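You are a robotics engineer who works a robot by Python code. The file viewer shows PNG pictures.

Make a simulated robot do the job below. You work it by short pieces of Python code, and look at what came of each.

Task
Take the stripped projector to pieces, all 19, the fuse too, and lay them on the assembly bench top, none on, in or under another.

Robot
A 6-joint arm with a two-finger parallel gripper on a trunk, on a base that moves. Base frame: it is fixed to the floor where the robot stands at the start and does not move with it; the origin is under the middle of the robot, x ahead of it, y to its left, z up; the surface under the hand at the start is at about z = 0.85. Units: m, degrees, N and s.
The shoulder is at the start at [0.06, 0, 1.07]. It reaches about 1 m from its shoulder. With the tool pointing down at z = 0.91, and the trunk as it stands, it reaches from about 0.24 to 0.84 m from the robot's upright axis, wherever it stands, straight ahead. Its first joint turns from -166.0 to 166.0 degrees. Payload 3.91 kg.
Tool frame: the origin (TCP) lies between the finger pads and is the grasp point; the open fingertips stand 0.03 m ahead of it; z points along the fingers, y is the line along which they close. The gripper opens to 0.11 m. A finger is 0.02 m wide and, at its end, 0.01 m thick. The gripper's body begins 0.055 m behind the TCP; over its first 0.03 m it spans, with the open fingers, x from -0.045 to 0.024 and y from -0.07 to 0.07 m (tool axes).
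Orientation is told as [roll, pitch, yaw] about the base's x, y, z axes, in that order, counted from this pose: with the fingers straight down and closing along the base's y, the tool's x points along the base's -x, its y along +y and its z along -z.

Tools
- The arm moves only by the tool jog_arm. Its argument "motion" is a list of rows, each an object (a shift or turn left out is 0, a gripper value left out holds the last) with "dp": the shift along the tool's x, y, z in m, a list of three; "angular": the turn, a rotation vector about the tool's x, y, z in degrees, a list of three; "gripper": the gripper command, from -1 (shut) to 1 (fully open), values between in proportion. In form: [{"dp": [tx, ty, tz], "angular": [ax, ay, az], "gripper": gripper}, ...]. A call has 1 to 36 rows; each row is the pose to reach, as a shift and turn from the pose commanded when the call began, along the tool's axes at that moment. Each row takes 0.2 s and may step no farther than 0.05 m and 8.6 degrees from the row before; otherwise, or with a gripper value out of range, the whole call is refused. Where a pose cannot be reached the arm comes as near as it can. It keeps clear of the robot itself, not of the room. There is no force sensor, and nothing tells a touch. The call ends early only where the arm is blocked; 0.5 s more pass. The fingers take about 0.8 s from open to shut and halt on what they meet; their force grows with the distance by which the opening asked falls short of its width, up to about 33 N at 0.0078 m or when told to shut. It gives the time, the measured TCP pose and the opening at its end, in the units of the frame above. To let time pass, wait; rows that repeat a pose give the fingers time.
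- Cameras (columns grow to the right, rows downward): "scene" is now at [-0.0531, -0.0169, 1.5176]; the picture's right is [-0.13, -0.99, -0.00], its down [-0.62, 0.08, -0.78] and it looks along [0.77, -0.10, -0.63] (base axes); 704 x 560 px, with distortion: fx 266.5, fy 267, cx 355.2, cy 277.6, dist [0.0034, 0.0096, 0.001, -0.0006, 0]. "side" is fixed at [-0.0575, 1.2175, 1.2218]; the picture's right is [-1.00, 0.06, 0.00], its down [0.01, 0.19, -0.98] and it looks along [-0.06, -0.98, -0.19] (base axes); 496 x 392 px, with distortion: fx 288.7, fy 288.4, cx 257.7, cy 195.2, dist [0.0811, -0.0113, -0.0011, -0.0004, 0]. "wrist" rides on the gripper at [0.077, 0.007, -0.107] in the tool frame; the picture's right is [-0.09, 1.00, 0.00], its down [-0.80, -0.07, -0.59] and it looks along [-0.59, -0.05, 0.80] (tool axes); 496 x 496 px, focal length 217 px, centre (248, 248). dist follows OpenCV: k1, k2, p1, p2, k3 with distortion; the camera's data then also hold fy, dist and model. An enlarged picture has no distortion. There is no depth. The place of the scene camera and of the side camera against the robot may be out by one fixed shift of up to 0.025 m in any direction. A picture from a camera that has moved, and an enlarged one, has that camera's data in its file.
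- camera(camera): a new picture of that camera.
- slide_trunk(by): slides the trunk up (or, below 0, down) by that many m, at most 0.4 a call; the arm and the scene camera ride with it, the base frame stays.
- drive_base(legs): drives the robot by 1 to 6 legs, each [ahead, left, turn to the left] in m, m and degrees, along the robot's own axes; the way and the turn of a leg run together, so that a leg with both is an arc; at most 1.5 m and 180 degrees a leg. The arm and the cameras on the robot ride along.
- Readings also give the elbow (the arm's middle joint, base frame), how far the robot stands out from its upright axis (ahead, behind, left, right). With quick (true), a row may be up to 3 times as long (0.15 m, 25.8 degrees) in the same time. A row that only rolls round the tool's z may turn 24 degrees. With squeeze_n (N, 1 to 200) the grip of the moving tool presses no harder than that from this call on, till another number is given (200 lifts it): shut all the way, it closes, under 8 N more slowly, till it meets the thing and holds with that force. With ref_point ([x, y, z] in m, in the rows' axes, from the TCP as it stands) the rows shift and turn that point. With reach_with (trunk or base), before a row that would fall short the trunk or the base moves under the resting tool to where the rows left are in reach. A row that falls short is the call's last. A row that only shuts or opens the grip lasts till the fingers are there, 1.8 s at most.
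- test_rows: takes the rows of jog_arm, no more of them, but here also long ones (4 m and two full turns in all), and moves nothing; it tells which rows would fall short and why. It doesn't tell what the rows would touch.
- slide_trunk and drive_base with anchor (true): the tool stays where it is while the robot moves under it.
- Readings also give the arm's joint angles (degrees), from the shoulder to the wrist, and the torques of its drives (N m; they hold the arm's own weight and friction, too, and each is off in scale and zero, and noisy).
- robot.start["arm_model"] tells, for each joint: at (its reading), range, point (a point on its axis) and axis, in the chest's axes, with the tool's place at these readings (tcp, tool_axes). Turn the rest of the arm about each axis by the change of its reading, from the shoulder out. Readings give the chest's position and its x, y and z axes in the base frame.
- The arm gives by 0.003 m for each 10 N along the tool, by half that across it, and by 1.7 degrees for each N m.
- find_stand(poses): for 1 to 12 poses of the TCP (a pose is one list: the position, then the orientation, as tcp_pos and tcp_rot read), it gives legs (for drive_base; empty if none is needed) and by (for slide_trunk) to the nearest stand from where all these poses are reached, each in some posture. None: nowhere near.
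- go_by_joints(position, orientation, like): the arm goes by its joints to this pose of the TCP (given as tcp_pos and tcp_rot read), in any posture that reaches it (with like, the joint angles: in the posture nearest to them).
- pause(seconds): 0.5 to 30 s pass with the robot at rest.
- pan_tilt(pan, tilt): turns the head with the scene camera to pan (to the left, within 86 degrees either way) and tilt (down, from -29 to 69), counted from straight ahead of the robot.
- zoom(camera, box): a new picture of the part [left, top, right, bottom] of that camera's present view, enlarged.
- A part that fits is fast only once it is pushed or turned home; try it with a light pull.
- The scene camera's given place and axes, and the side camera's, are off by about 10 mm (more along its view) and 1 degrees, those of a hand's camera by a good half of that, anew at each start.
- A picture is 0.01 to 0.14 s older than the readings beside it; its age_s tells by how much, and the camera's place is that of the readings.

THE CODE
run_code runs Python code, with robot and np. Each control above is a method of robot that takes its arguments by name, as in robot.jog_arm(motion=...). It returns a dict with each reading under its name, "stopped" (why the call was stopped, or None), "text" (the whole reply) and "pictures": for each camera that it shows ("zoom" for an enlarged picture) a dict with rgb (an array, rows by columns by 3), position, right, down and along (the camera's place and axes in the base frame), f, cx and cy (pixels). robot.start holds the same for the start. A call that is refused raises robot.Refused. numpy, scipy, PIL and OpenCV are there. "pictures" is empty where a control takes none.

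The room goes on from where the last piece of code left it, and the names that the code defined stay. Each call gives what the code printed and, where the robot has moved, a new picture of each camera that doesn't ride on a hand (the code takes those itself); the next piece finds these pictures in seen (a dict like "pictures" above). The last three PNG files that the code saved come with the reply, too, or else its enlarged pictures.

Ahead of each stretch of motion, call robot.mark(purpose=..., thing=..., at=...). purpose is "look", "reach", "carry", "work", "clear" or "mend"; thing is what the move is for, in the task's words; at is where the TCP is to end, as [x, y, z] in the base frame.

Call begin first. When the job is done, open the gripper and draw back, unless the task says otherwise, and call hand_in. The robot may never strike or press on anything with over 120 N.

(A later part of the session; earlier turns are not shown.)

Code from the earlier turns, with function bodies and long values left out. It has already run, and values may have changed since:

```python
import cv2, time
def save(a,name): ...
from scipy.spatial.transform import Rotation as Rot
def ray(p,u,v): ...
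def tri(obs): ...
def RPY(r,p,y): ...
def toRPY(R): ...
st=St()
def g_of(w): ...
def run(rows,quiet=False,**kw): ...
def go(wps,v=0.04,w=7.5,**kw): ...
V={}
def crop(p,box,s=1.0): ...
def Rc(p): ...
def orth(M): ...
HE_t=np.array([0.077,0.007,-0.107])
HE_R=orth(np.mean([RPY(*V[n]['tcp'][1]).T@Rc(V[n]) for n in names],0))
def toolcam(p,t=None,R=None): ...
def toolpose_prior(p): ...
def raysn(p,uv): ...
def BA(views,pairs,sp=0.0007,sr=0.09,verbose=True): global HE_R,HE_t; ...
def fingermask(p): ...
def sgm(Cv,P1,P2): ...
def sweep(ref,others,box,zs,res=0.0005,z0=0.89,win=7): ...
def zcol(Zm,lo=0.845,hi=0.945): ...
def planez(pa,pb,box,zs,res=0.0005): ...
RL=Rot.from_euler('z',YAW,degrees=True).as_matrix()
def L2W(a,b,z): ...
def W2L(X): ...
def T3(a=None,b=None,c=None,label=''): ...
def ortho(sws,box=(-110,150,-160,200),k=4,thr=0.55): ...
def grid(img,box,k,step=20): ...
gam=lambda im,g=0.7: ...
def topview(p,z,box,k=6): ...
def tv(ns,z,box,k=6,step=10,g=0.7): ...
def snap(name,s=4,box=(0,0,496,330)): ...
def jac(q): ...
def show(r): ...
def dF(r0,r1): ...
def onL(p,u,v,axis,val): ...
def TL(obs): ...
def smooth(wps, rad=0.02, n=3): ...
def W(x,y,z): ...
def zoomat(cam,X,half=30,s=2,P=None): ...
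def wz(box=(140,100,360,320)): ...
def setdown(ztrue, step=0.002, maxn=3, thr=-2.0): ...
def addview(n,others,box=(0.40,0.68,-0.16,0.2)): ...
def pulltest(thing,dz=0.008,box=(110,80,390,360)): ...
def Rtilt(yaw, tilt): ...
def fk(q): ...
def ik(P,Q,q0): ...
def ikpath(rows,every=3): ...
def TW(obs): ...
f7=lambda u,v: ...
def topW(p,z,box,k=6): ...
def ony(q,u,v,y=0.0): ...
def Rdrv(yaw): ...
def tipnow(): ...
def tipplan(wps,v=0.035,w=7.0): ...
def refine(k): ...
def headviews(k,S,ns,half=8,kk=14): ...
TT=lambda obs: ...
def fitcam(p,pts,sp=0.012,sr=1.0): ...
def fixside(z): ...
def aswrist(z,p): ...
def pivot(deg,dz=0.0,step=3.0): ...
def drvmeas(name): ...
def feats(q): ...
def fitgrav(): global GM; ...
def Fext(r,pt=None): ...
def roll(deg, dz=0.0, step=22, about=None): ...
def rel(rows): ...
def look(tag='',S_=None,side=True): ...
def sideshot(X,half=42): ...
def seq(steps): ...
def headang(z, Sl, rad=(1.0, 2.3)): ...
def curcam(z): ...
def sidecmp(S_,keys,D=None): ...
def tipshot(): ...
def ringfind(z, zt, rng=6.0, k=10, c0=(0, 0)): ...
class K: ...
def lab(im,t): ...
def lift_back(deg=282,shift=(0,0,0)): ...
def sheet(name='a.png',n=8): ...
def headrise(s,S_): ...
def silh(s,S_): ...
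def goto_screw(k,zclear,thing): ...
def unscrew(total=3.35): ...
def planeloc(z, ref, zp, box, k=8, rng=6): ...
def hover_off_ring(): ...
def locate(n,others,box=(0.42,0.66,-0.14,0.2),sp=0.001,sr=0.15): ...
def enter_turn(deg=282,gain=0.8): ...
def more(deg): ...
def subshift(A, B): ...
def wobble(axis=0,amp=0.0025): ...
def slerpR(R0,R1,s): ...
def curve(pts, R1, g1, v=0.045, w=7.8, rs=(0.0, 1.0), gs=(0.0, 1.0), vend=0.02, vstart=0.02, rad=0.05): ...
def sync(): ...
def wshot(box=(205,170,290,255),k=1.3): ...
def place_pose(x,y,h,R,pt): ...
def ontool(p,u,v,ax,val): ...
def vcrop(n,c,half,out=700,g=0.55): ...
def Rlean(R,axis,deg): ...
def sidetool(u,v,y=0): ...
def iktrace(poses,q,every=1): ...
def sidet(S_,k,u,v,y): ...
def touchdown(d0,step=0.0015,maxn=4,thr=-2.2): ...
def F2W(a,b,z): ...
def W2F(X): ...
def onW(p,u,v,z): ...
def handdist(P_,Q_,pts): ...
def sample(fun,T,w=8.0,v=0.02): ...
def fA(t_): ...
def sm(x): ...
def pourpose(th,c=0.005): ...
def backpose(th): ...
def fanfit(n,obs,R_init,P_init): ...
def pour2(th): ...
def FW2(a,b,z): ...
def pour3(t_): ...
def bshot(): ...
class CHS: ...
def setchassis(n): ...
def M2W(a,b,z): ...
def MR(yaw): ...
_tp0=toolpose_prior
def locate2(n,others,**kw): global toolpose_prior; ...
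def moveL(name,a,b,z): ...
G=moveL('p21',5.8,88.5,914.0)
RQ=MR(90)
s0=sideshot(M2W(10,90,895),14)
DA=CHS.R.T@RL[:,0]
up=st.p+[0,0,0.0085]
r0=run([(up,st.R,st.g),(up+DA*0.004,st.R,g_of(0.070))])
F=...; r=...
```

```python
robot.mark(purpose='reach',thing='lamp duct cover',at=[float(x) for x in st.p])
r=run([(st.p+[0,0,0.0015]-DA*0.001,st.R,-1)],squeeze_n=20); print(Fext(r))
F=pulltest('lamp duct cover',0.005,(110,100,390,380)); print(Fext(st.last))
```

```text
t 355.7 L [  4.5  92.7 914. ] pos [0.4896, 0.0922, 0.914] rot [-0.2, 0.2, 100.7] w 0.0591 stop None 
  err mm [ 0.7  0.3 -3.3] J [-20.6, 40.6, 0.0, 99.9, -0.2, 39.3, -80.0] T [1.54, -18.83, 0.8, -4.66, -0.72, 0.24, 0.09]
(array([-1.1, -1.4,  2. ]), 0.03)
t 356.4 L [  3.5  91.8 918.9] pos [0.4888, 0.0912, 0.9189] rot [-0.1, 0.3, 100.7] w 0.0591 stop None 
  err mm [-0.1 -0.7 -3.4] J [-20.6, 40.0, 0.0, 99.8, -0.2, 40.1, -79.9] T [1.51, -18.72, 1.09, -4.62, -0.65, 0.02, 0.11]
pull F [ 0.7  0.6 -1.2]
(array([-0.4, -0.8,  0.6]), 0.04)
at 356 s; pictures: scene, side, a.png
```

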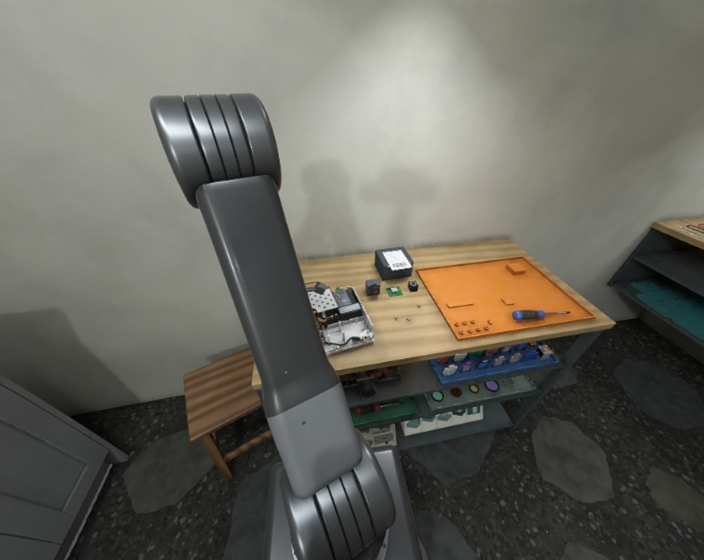

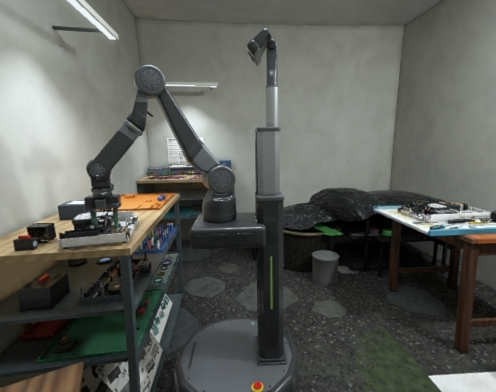

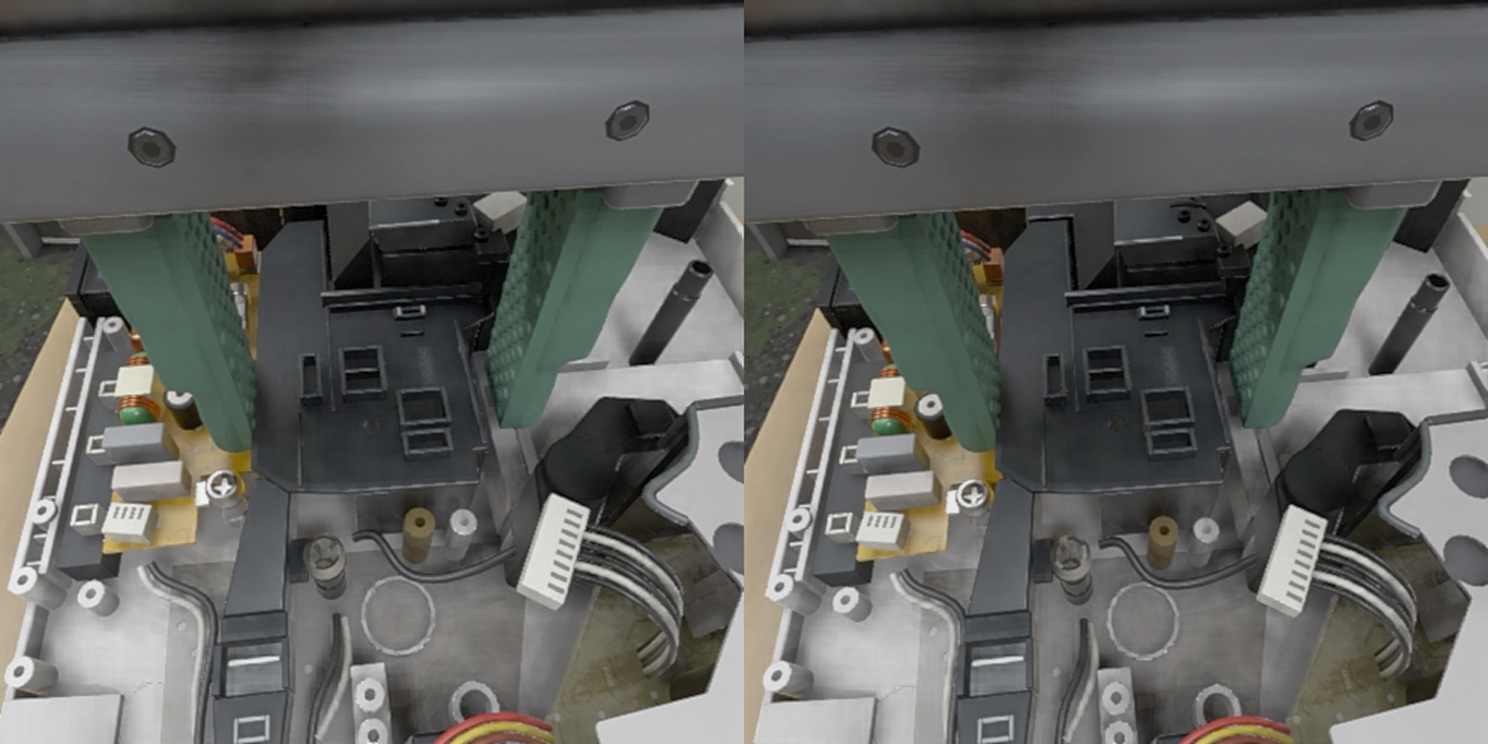

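```python
sync(); r0=st.last
robot.mark(purpose='carry',thing='lamp duct cover',at=[0.595,-0.215,0.91])
r=go([(st.p+[0,0,0.030],None,None,0.006),(st.p+[0,0,0.075],None,None,0.02)]); print(dF(r0,r),Fext(r))
S_F=sideshot(st.p+[0.0,0.01,-0.03],20); save(cv2.resize(gam(S_F['rgb'],0.5),None,fx=2.5,fy=2.5,interpolation=cv2.INTER_CUBIC),'b.png'); FP=(np.array(r['tcp_pos']),RPY(*r['tcp_rot']))
snap('p24'); save(gam(V['p24']['rgb'],0.6),'a.png')
```

```text
t 358.5 L [  2.5  90.5 995.8] pos [0.488, 0.0897, 0.9958] rot [-0.1, 0.2, 100.7] w 0.0591 stop None 
  err mm [-0.8 -1.5  1.9] J [-20.6, 31.1, 0.0, 97.1, -0.2, 51.6, -80.0] T [-0.02, -16.71, 0.37, -6.46, -0.88, -0.03, 0.2]
[ 1.5  0.4 -0.2] (array([-0.4,  0.1,  1.6]), 0.14)
at 358 s; pictures: scene, side, b.png, a.png
```

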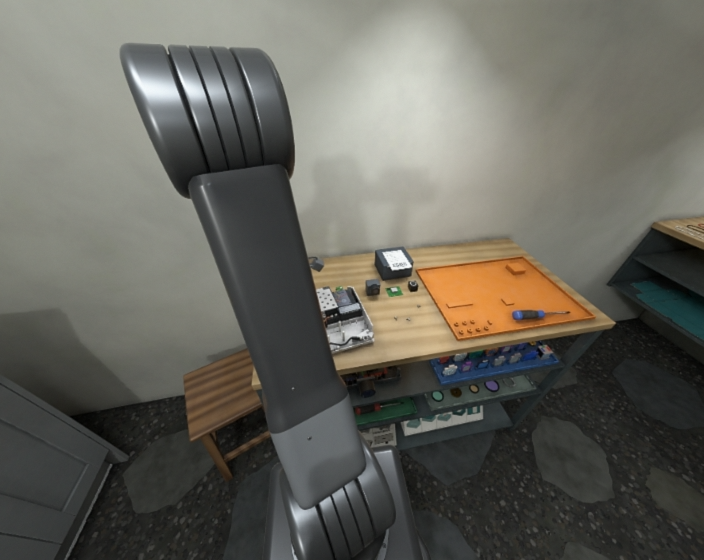

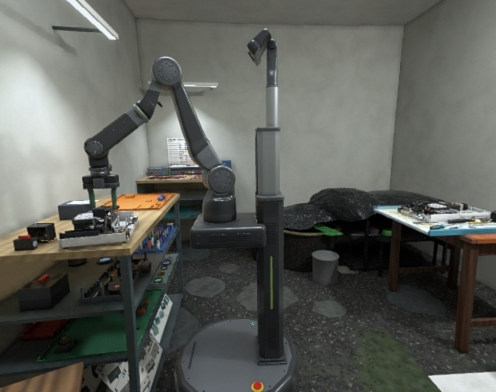

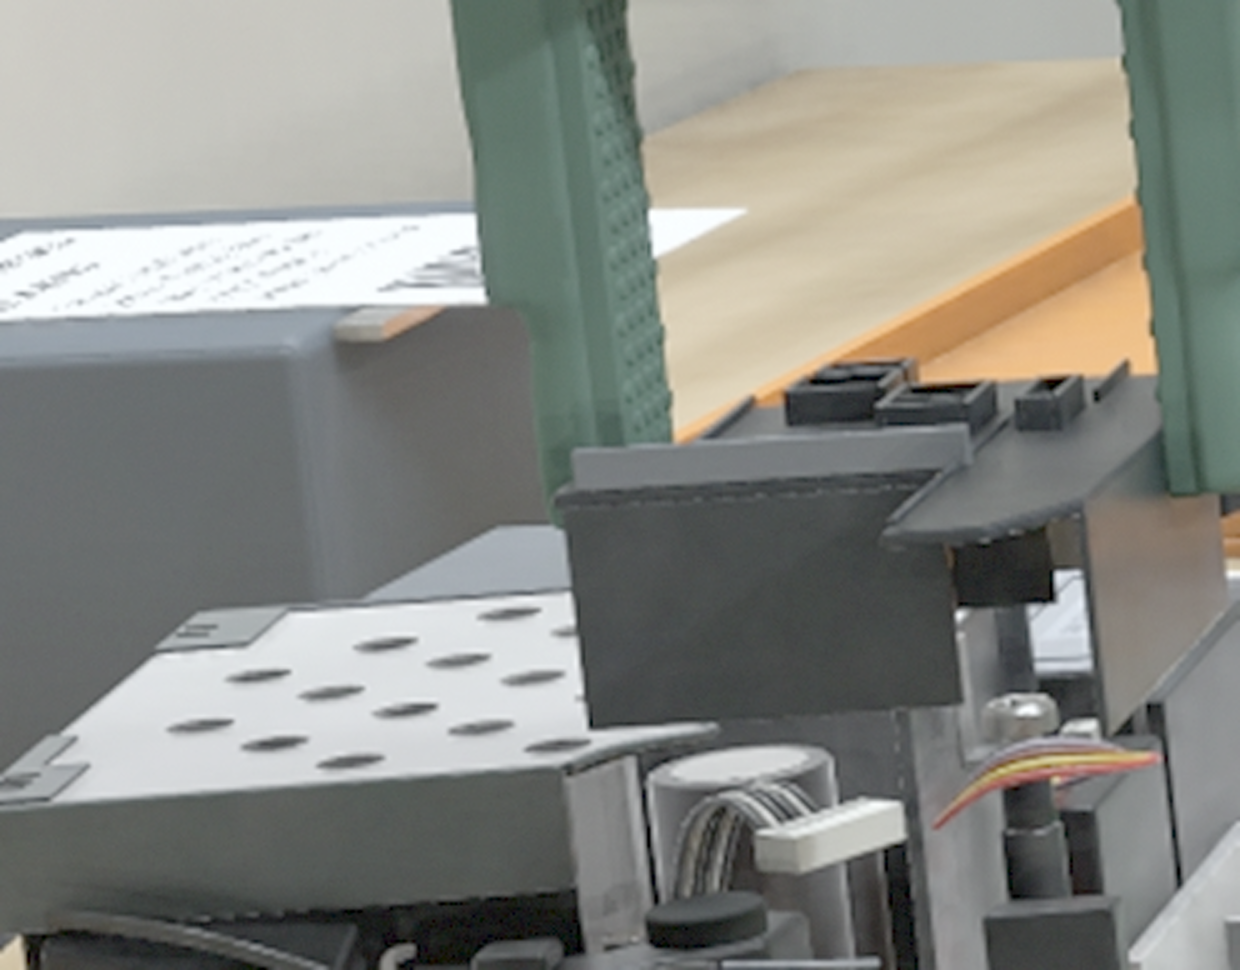

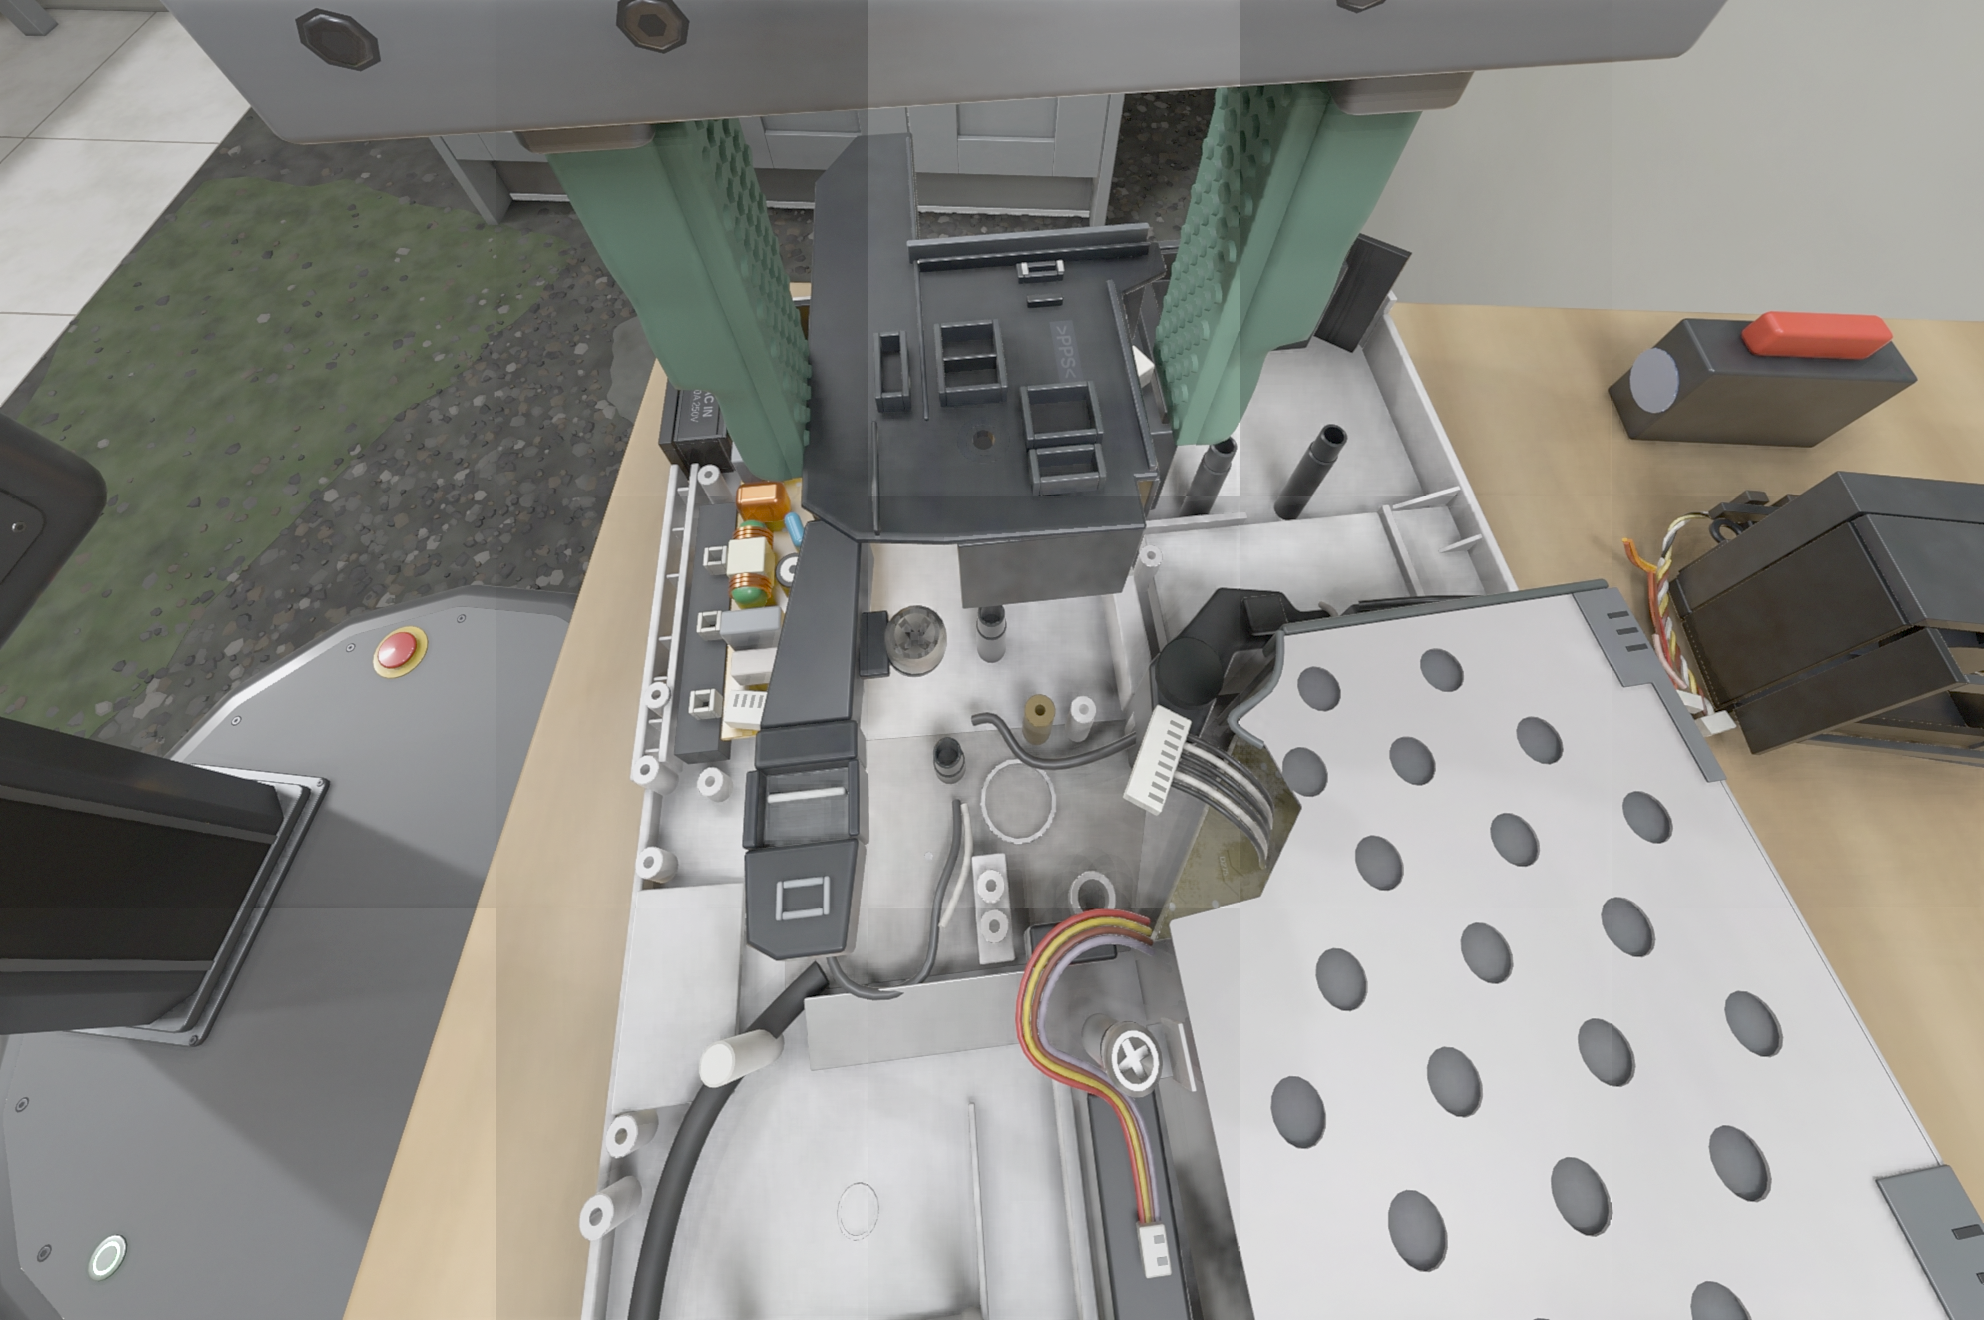

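```python
Pt,Qt=FP
def sidex(S_,k,u,v,x):
    o,d=ray(S_,u/k,v/k); o=Qt.T@(o-Pt); d=Qt.T@d; return ((o+d*(x/1000-o[0])/d[0])*1000).round(1)
print('tip',sidex(S_F,2.5,1175,494,-10),'wall',sidex(S_F,2.5,590,726,-27.5),sidex(S_F,2.5,960,705,-27.5),'top',sidex(S_F,2.5,560,500,-27.5),'front wall',sidex(S_F,2.5,1105,733,-52))
locate2('p24',['p21','p22','p3','p18','p1','p5','w3','l1','t4','b1','d1'],box=(0.40,0.66,-0.14,0.06))
sync(); Rs=RPY(0,0,90); hov=W(0.455,-0.262,0.914)
rows=curve([W(0.47,-0.05,1.0),W(hov[0],hov[1],0.99),hov],Rs,-1,rs=(0.1,0.8),vstart=0.012,vend=0.008,v=0.035)
print(len(rows)); r=run(rows); print(Fext(r))
snap('c3'); save(gam(V['c3']['rgb'],0.7),'a.png')
s0=sideshot(st.p+[0,0,-0.04],22); save(cv2.resize(gam(s0['rgb'],0.6),None,fx=2,fy=2,interpolation=cv2.INTER_CUBIC),'b.png')
```

```text
tip [-10.   31.1  30.4] wall [-27.5 -33.1  50.6] [-27.5   8.2  51.3] top [-27.5 -33.2  22.2] front wall [-52.   30.1  50.2]
p24 [128, 91, 24, 73, 24, 30, 50, 37, 35, 13, 15] shift [-0.5  0.6 -0.4] [ 0.1  -0.01 -0.07] tool L [  7.3  87.9 995.8] [-0.12 -0.   98.98] cmd L [  3.5  91.8 993.9]
14
t 362.4 L [ -83.7 -250.2  913.3] pos [0.4574, -0.2604, 0.9133] rot [-0.1, -0.1, 90.3] w 0.0591 stop None 
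  err mm [ 2.4  1.6 -0.7] J [25.4, 43.6, 0.0, 93.4, 0.2, 42.9, -115.8] T [0.86, -20.85, 0.2, -4.62, -0.76, -0.14, 0.1]
(array([-0.5, -0.1,  1. ]), 0.03)
at 362 s; pictures: scene, side, a.png, b.png
```

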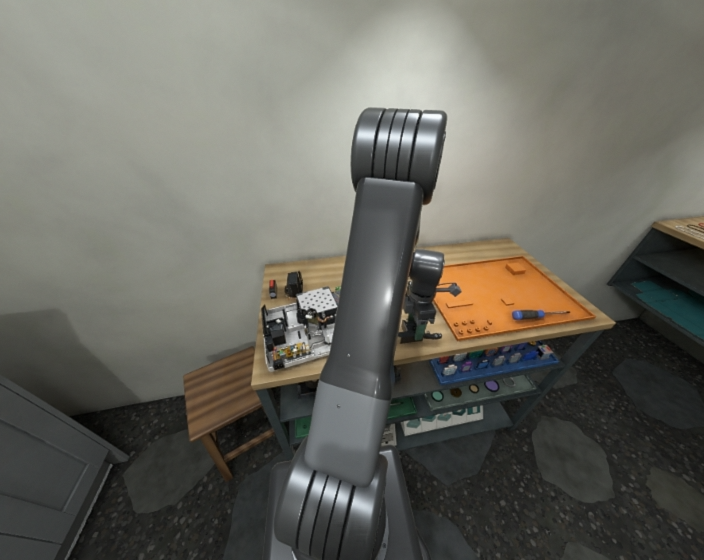

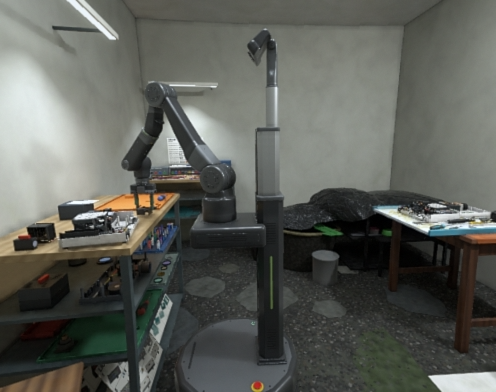

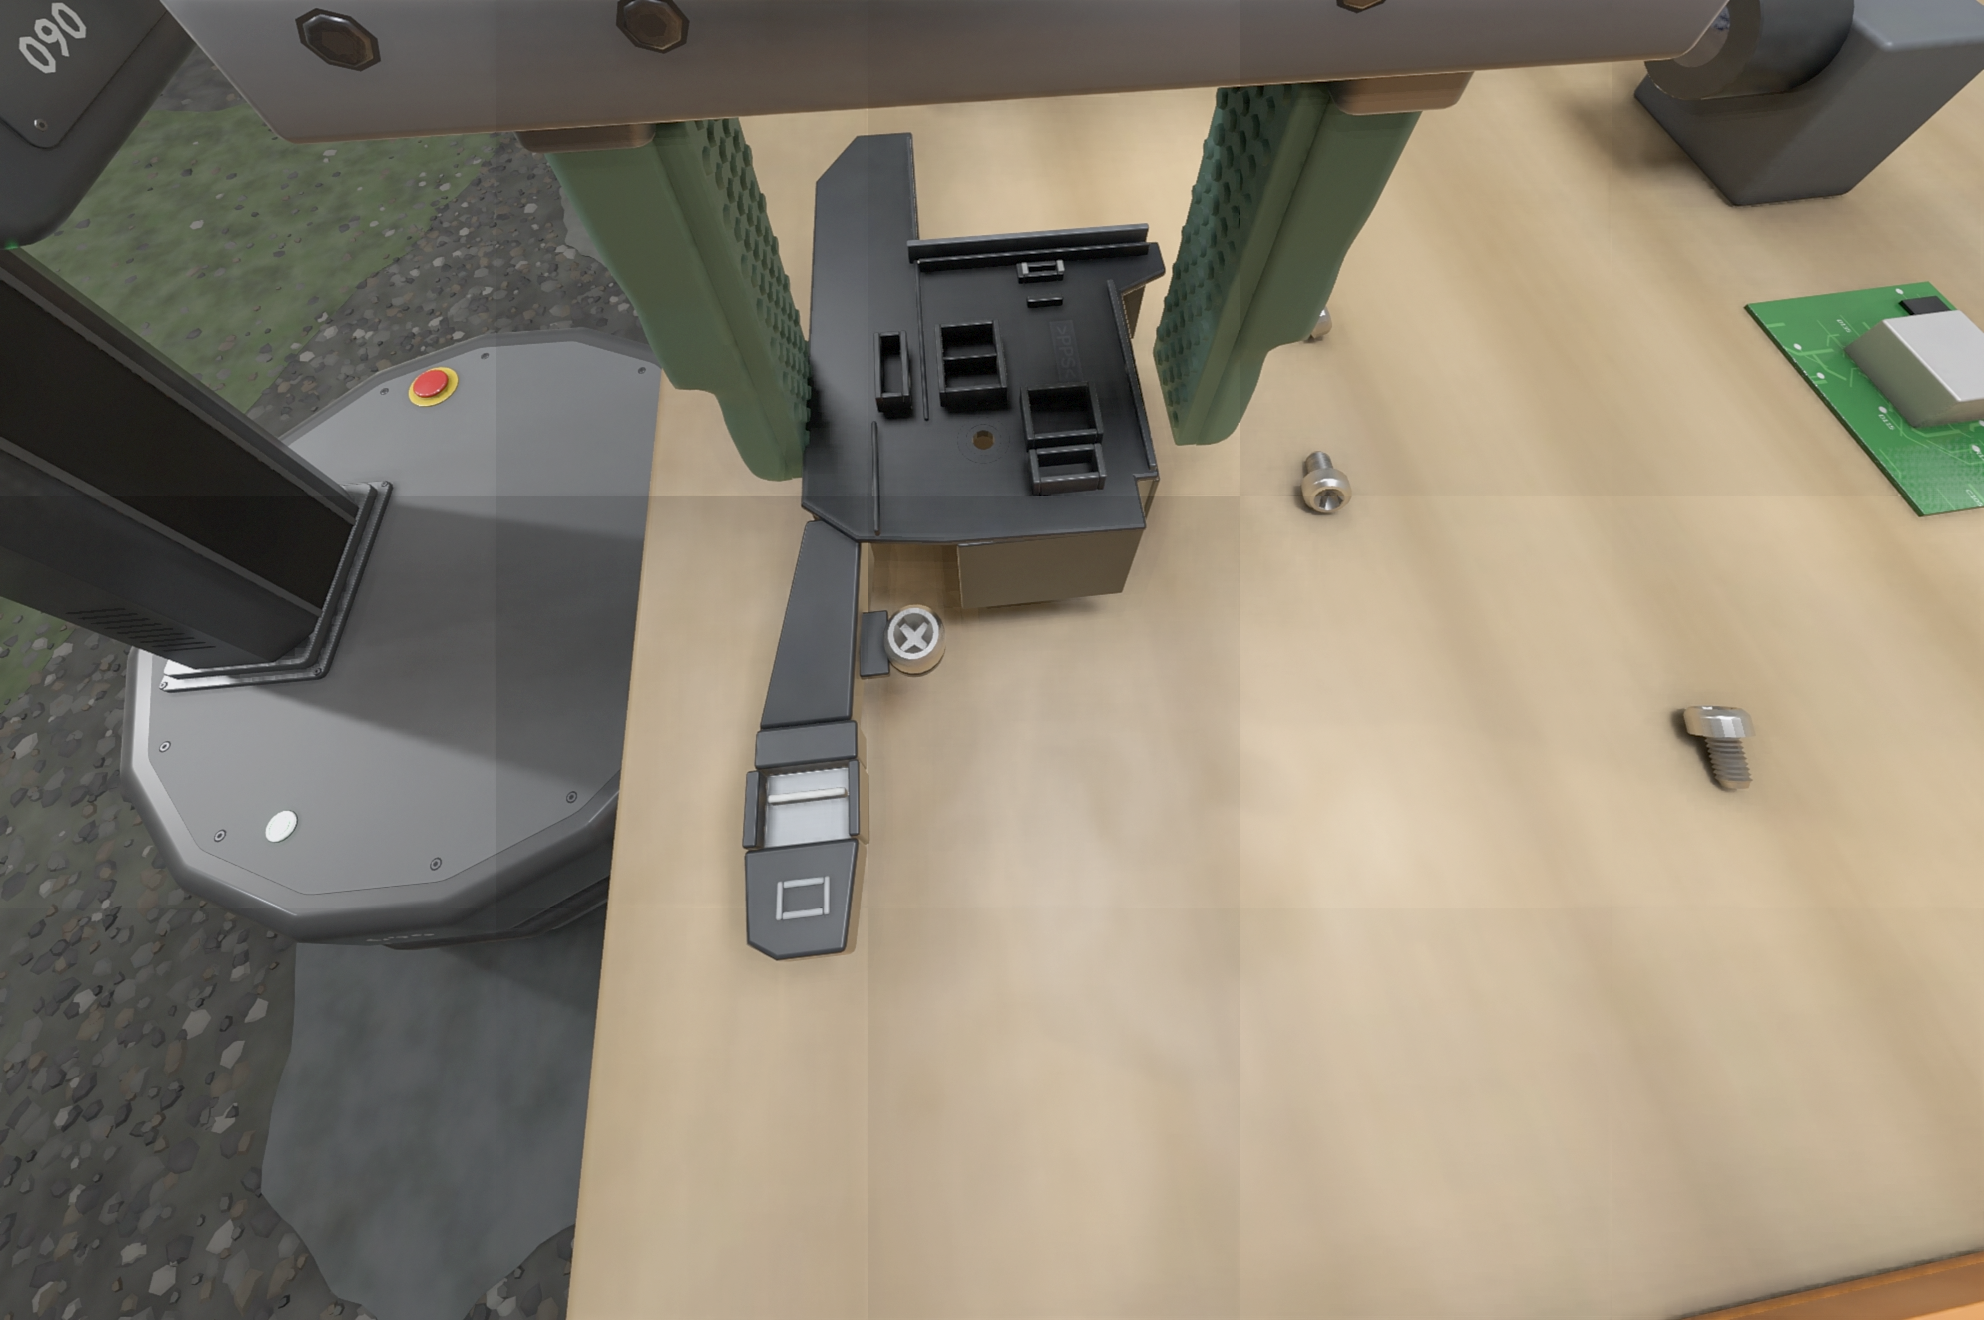

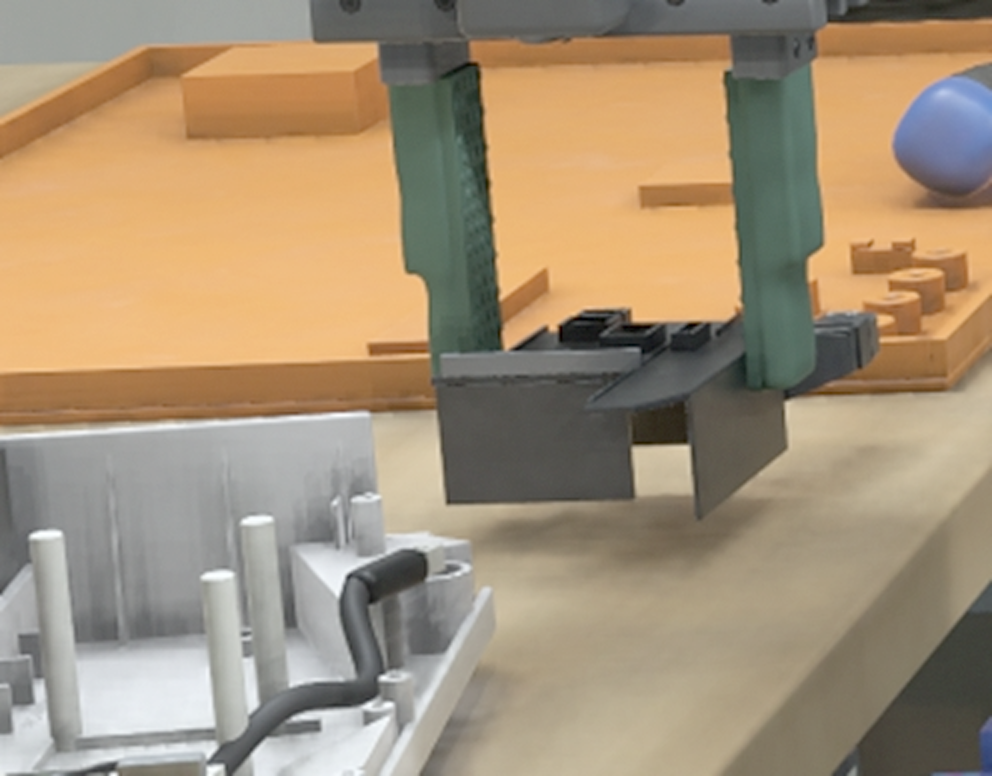

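```python
import inspect
print(st.last['tcp_pos'],st.last['tcp_rot'],st.p,toRPY(st.R))
robot.mark(purpose='carry',thing='lamp duct cover',at=[0.457,-0.260,0.899])
ok=touchdown(0.0125,step=0.0015,maxn=3)
print(ok)
s=sideshot(W(0.457,-0.265,0.88),30); save(s['rgb'],'a.png')
save(gam(wz((100,60,400,330))['rgb']),'b.png')
```

```text
[0.4574, -0.2604, 0.9133] [-0.1, -0.1, 90.3] [ 0.455 -0.262  0.914] [ 0.  0. 90.]
  read z 0.9000 F [-0.   0.7  0.8] [-0.1, -0.1, 90.3] 0.0591
  read z 0.8999 F [ 0.1  0.4 -2.6] [-0.1, -0.1, 90.3] 0.0591
True
at 364 s; pictures: scene, side, a.png, b.png
```

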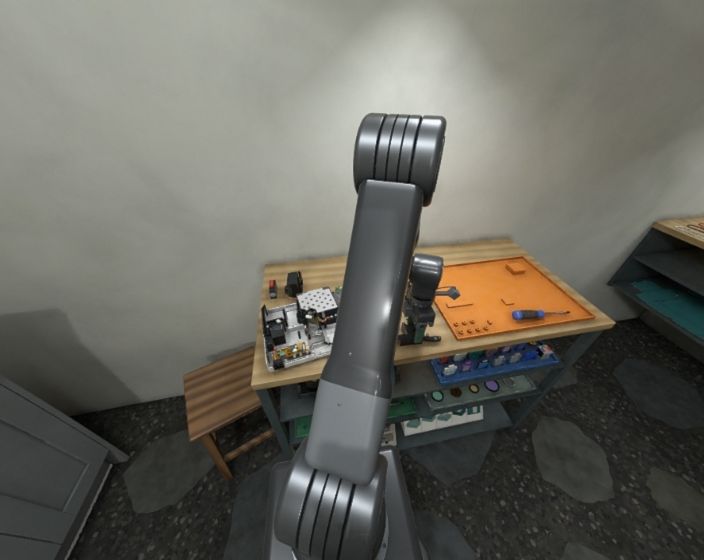

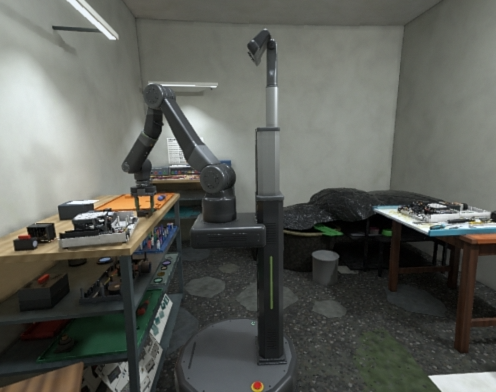

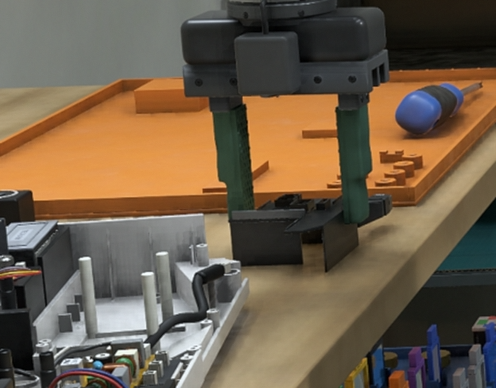

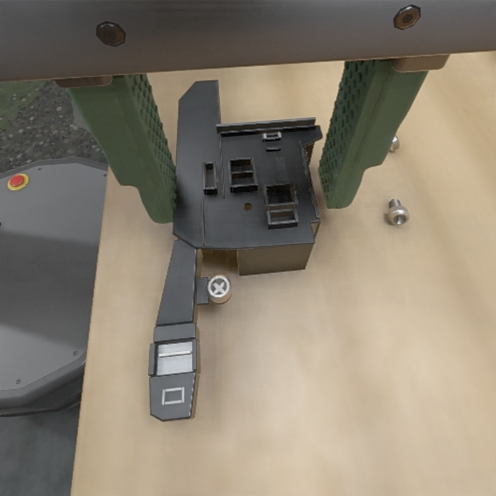

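```python
snap('e0')
robot.mark(purpose='clear',thing='lamp duct cover',at=[0.457,-0.260,0.901])
rows=[(st.p+[0,0,0.0007],st.R,g_of(0.063)),(st.p+[0,0,0.0007],st.R,g_of(0.067)),(st.p+[0,0,0.0007],st.R,g_of(0.071))]
r=run(rows)
snap('e1')
s=sideshot(W(0.457,-0.265,0.88),30); save(s['rgb'],'a.png')
print(V['e1']['rgb'].shape)
a=V['e0']['rgb']; b=V['e1']['rgb']
save(gam(np.hstack([a[250:1250,600:1350],b[250:1250,600:1350]])),'b.png')
```

```text
t 365.8 L [ -84.2 -249.   899.7] pos [0.4567, -0.2593, 0.8997] rot [0.0, -0.1, 90.3] w 0.071 stop None 
  err mm [ 1.7  2.7 -1. ] J [25.4, 44.9, 0.0, 93.6, 0.1, 41.5, -115.7] T [0.91, -20.67, 0.19, -4.9, -0.73, -0.04, 0.11]
(1320, 1984, 3)
at 366 s; pictures: scene, side, a.png, b.png
```

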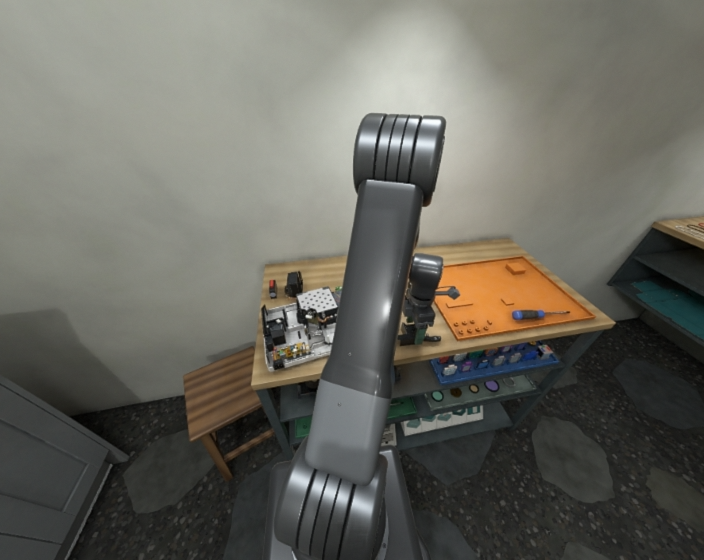

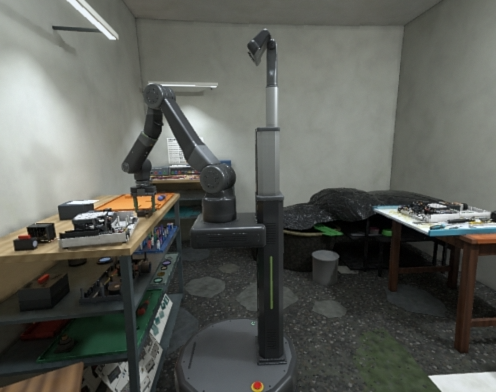

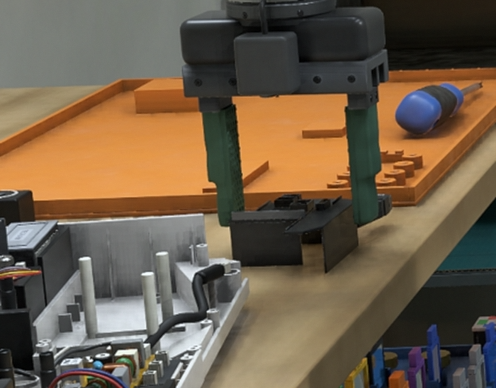

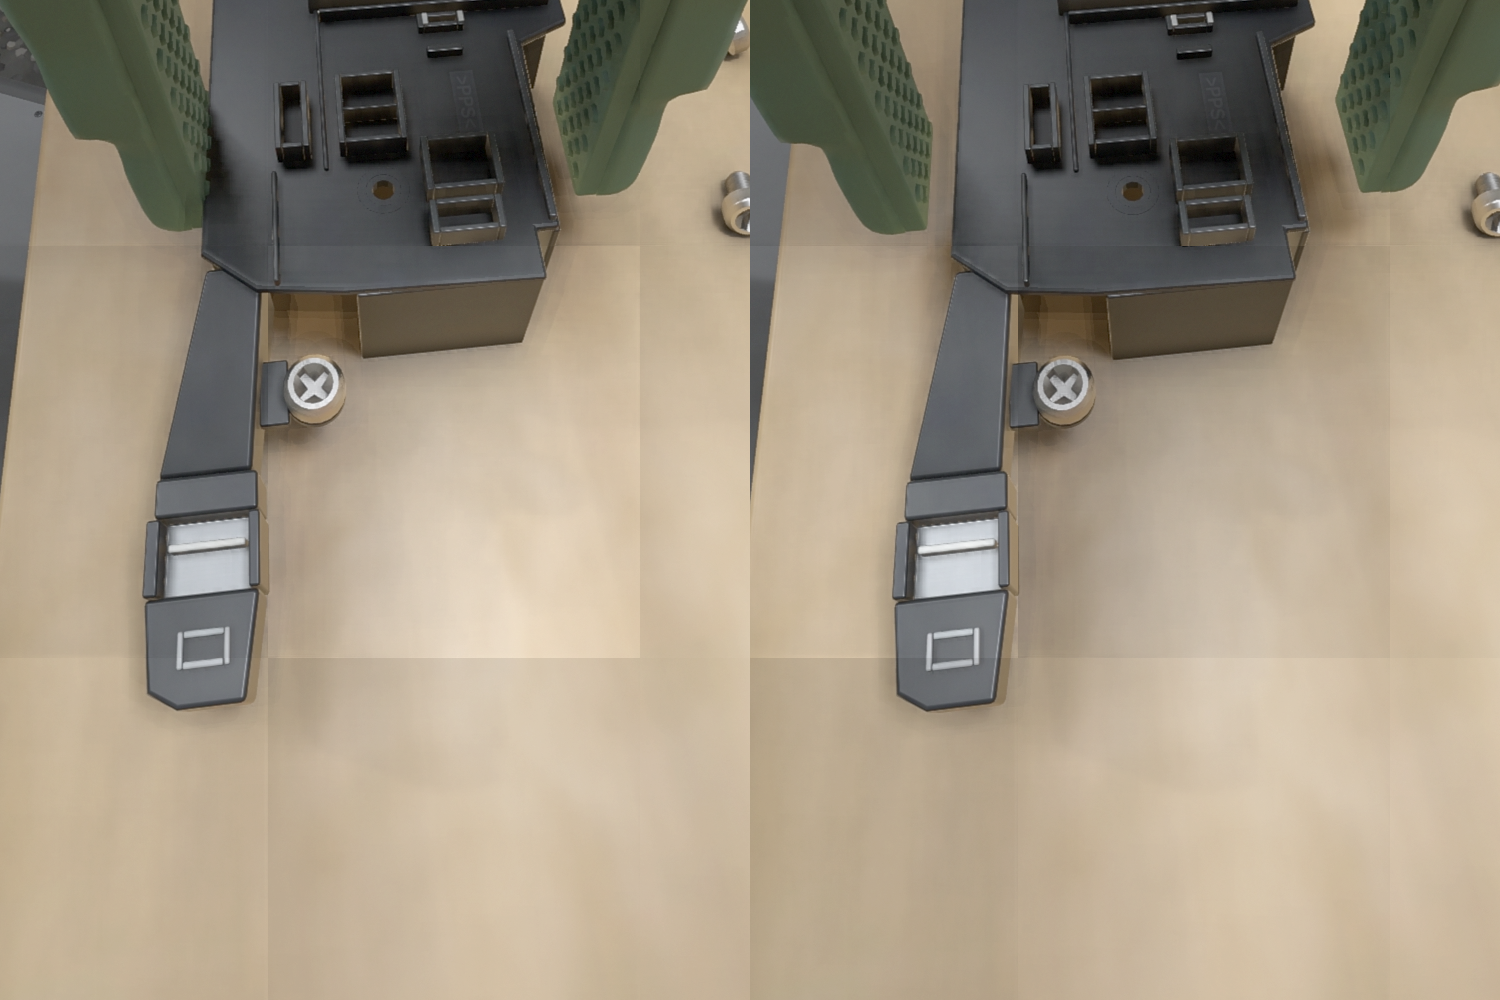

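```python
p=V['e1']
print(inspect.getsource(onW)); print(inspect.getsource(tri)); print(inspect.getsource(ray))
for z in (0.868,0.871,0.874): print(z,onW(p,(600+1063-750,250+384),z))
```

```text
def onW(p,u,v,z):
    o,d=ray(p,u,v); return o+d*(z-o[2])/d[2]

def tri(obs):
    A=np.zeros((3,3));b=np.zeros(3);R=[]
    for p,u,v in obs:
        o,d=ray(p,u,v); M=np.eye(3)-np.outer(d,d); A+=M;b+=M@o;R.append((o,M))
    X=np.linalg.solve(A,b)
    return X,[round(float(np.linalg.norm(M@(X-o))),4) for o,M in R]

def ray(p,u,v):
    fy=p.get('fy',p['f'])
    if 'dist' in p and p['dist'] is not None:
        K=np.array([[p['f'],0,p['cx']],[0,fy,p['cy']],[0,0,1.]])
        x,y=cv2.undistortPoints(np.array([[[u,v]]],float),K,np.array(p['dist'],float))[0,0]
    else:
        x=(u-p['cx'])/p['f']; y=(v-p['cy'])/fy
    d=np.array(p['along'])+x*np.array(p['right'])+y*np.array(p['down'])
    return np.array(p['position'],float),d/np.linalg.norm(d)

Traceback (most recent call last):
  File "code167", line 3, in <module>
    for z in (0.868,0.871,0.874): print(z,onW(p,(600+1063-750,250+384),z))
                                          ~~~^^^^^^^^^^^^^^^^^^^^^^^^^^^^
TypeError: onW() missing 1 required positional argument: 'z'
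at 366 s; pictures: none, as the robot has not moved
```

```python
p=V['e1']
for z in (0.868,0.871,0.874): print(z,onW(p,913,634,z))
print(p['tool'][0], st.p)
X=onW(p,913,634,0.871)
d=X-p['tool'][0]; print(d)
tgt=st.p+[d[0],d[1],0]; tgt[2]=0.9175
robot.mark(purpose='reach',thing='duct screw',at=[float(tgt[0]),float(tgt[1]),0.899])
rows=curve([st.p+[0,0,0.017],tgt],st.R,g_of(0.022),gs=(0.35,1.0),v=0.02,vstart=0.012,vend=0.01,rad=0.008)
for r_ in rows: print((r_[0]*1000).round(1),round((r_[2]+1)*55,1))
```

```text
0.868 [ 0.4421 -0.2964  0.868 ]
0.871 [ 0.4423 -0.2974  0.871 ]
0.874 [ 0.4424 -0.2983  0.874 ]
[ 0.457  -0.2604  0.9   ] [ 0.455  -0.262   0.9007]
[-0.0148 -0.037  -0.029 ]
[ 454.8 -262.6  913.6] 71.0
[ 449.7 -275.1  917.6] 58.0
[ 444.2 -289.1  917.6] 37.0
[ 440.2 -299.   917.5] 22.0
at 366 s; pictures: none, as the robot has not moved
```

```python
r=run(rows)
p=snap('e2')
s=sideshot(W(0.445,-0.295,0.88),22); save(s['rgb'],'a.png')
save(gam(p['rgb'][200:1200,500:1500]),'b.png')
print(p['tool'][0])
```

```text
t 367.2 L [-103.7 -284.3  915.3] pos [0.4431, -0.2972, 0.9153] rot [0.2, -0.2, 90.2] w 0.0469 stop None 
  err mm [ 2.9  1.8 -2.2] J [30.0, 44.2, 0.0, 91.3, 0.1, 44.6, -120.3] T [0.74, -20.42, 0.57, -5.56, -0.7, 0.03, 0.03]
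[ 0.4433 -0.2974  0.9151]
at 368 s; pictures: scene, side, a.png, b.png
```

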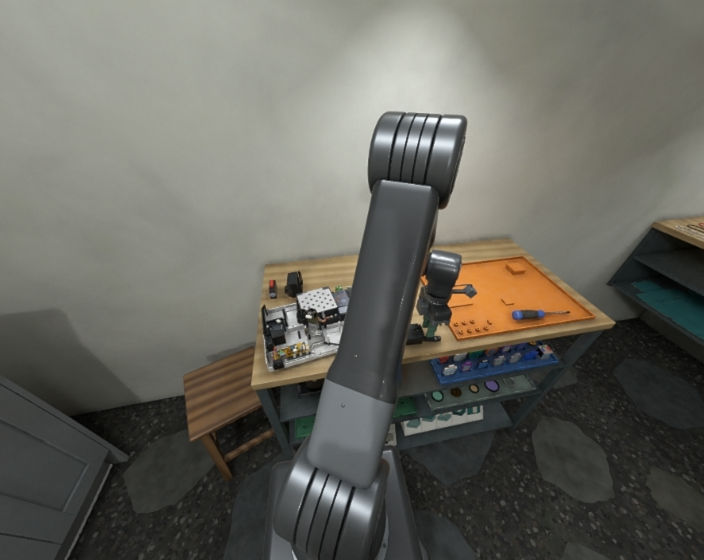

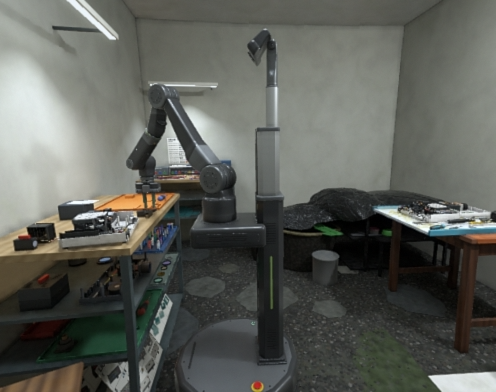

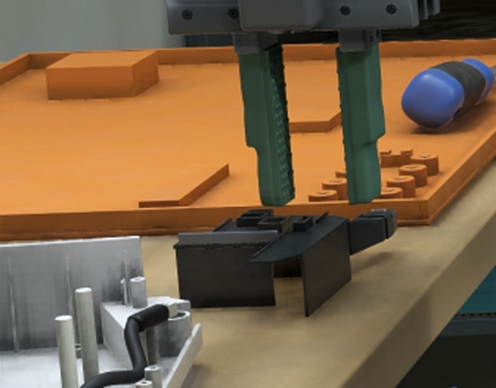

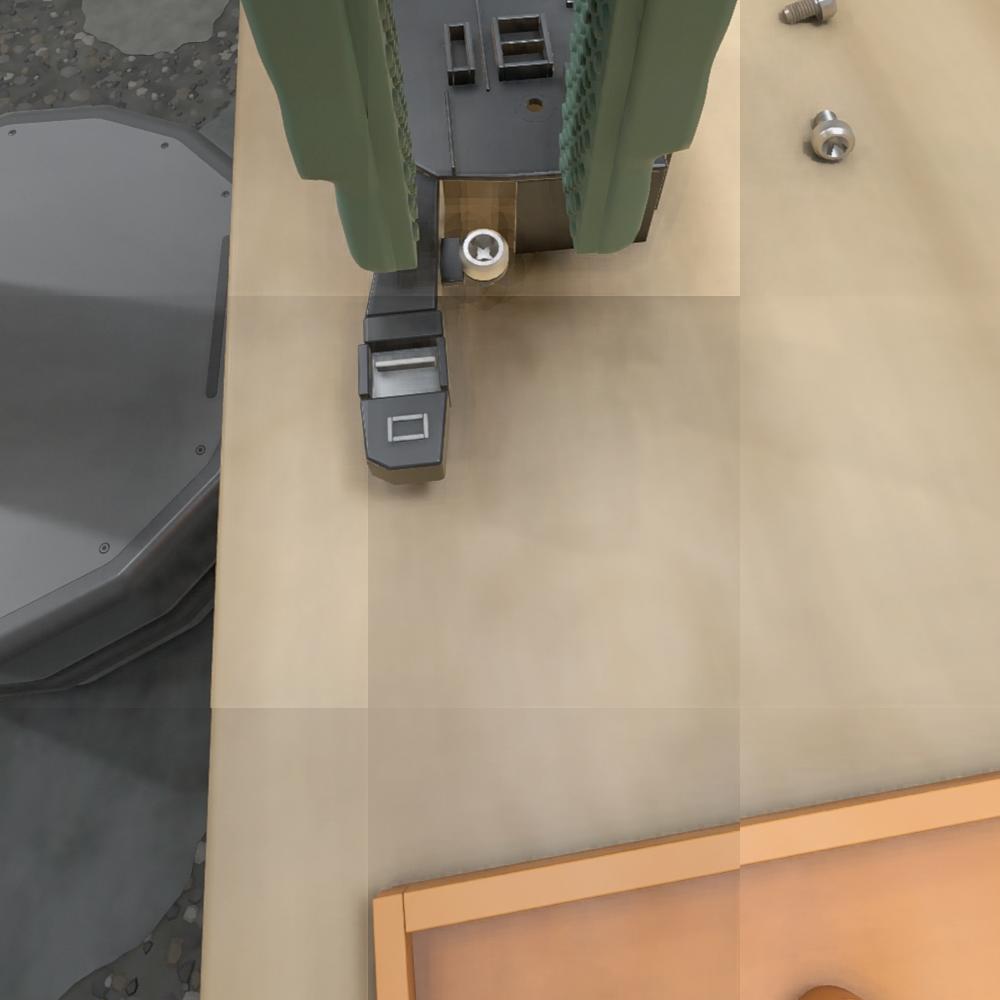

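```python
a=V['e1']; b=V['e2']
A=gam(cv2.resize(a['rgb'][480:980,720:1020],None,fx=2,fy=2,interpolation=cv2.INTER_CUBIC))
B=gam(cv2.resize(b['rgb'][350:700,830:1060],None,fx=1000/350,fy=1000/350,interpolation=cv2.INTER_CUBIC))
save(np.hstack([A,B]),'a.png'); print(A.shape,B.shape)
```

```text
(1000, 600, 3) (1000, 657, 3)
at 368 s; pictures: a.png
```

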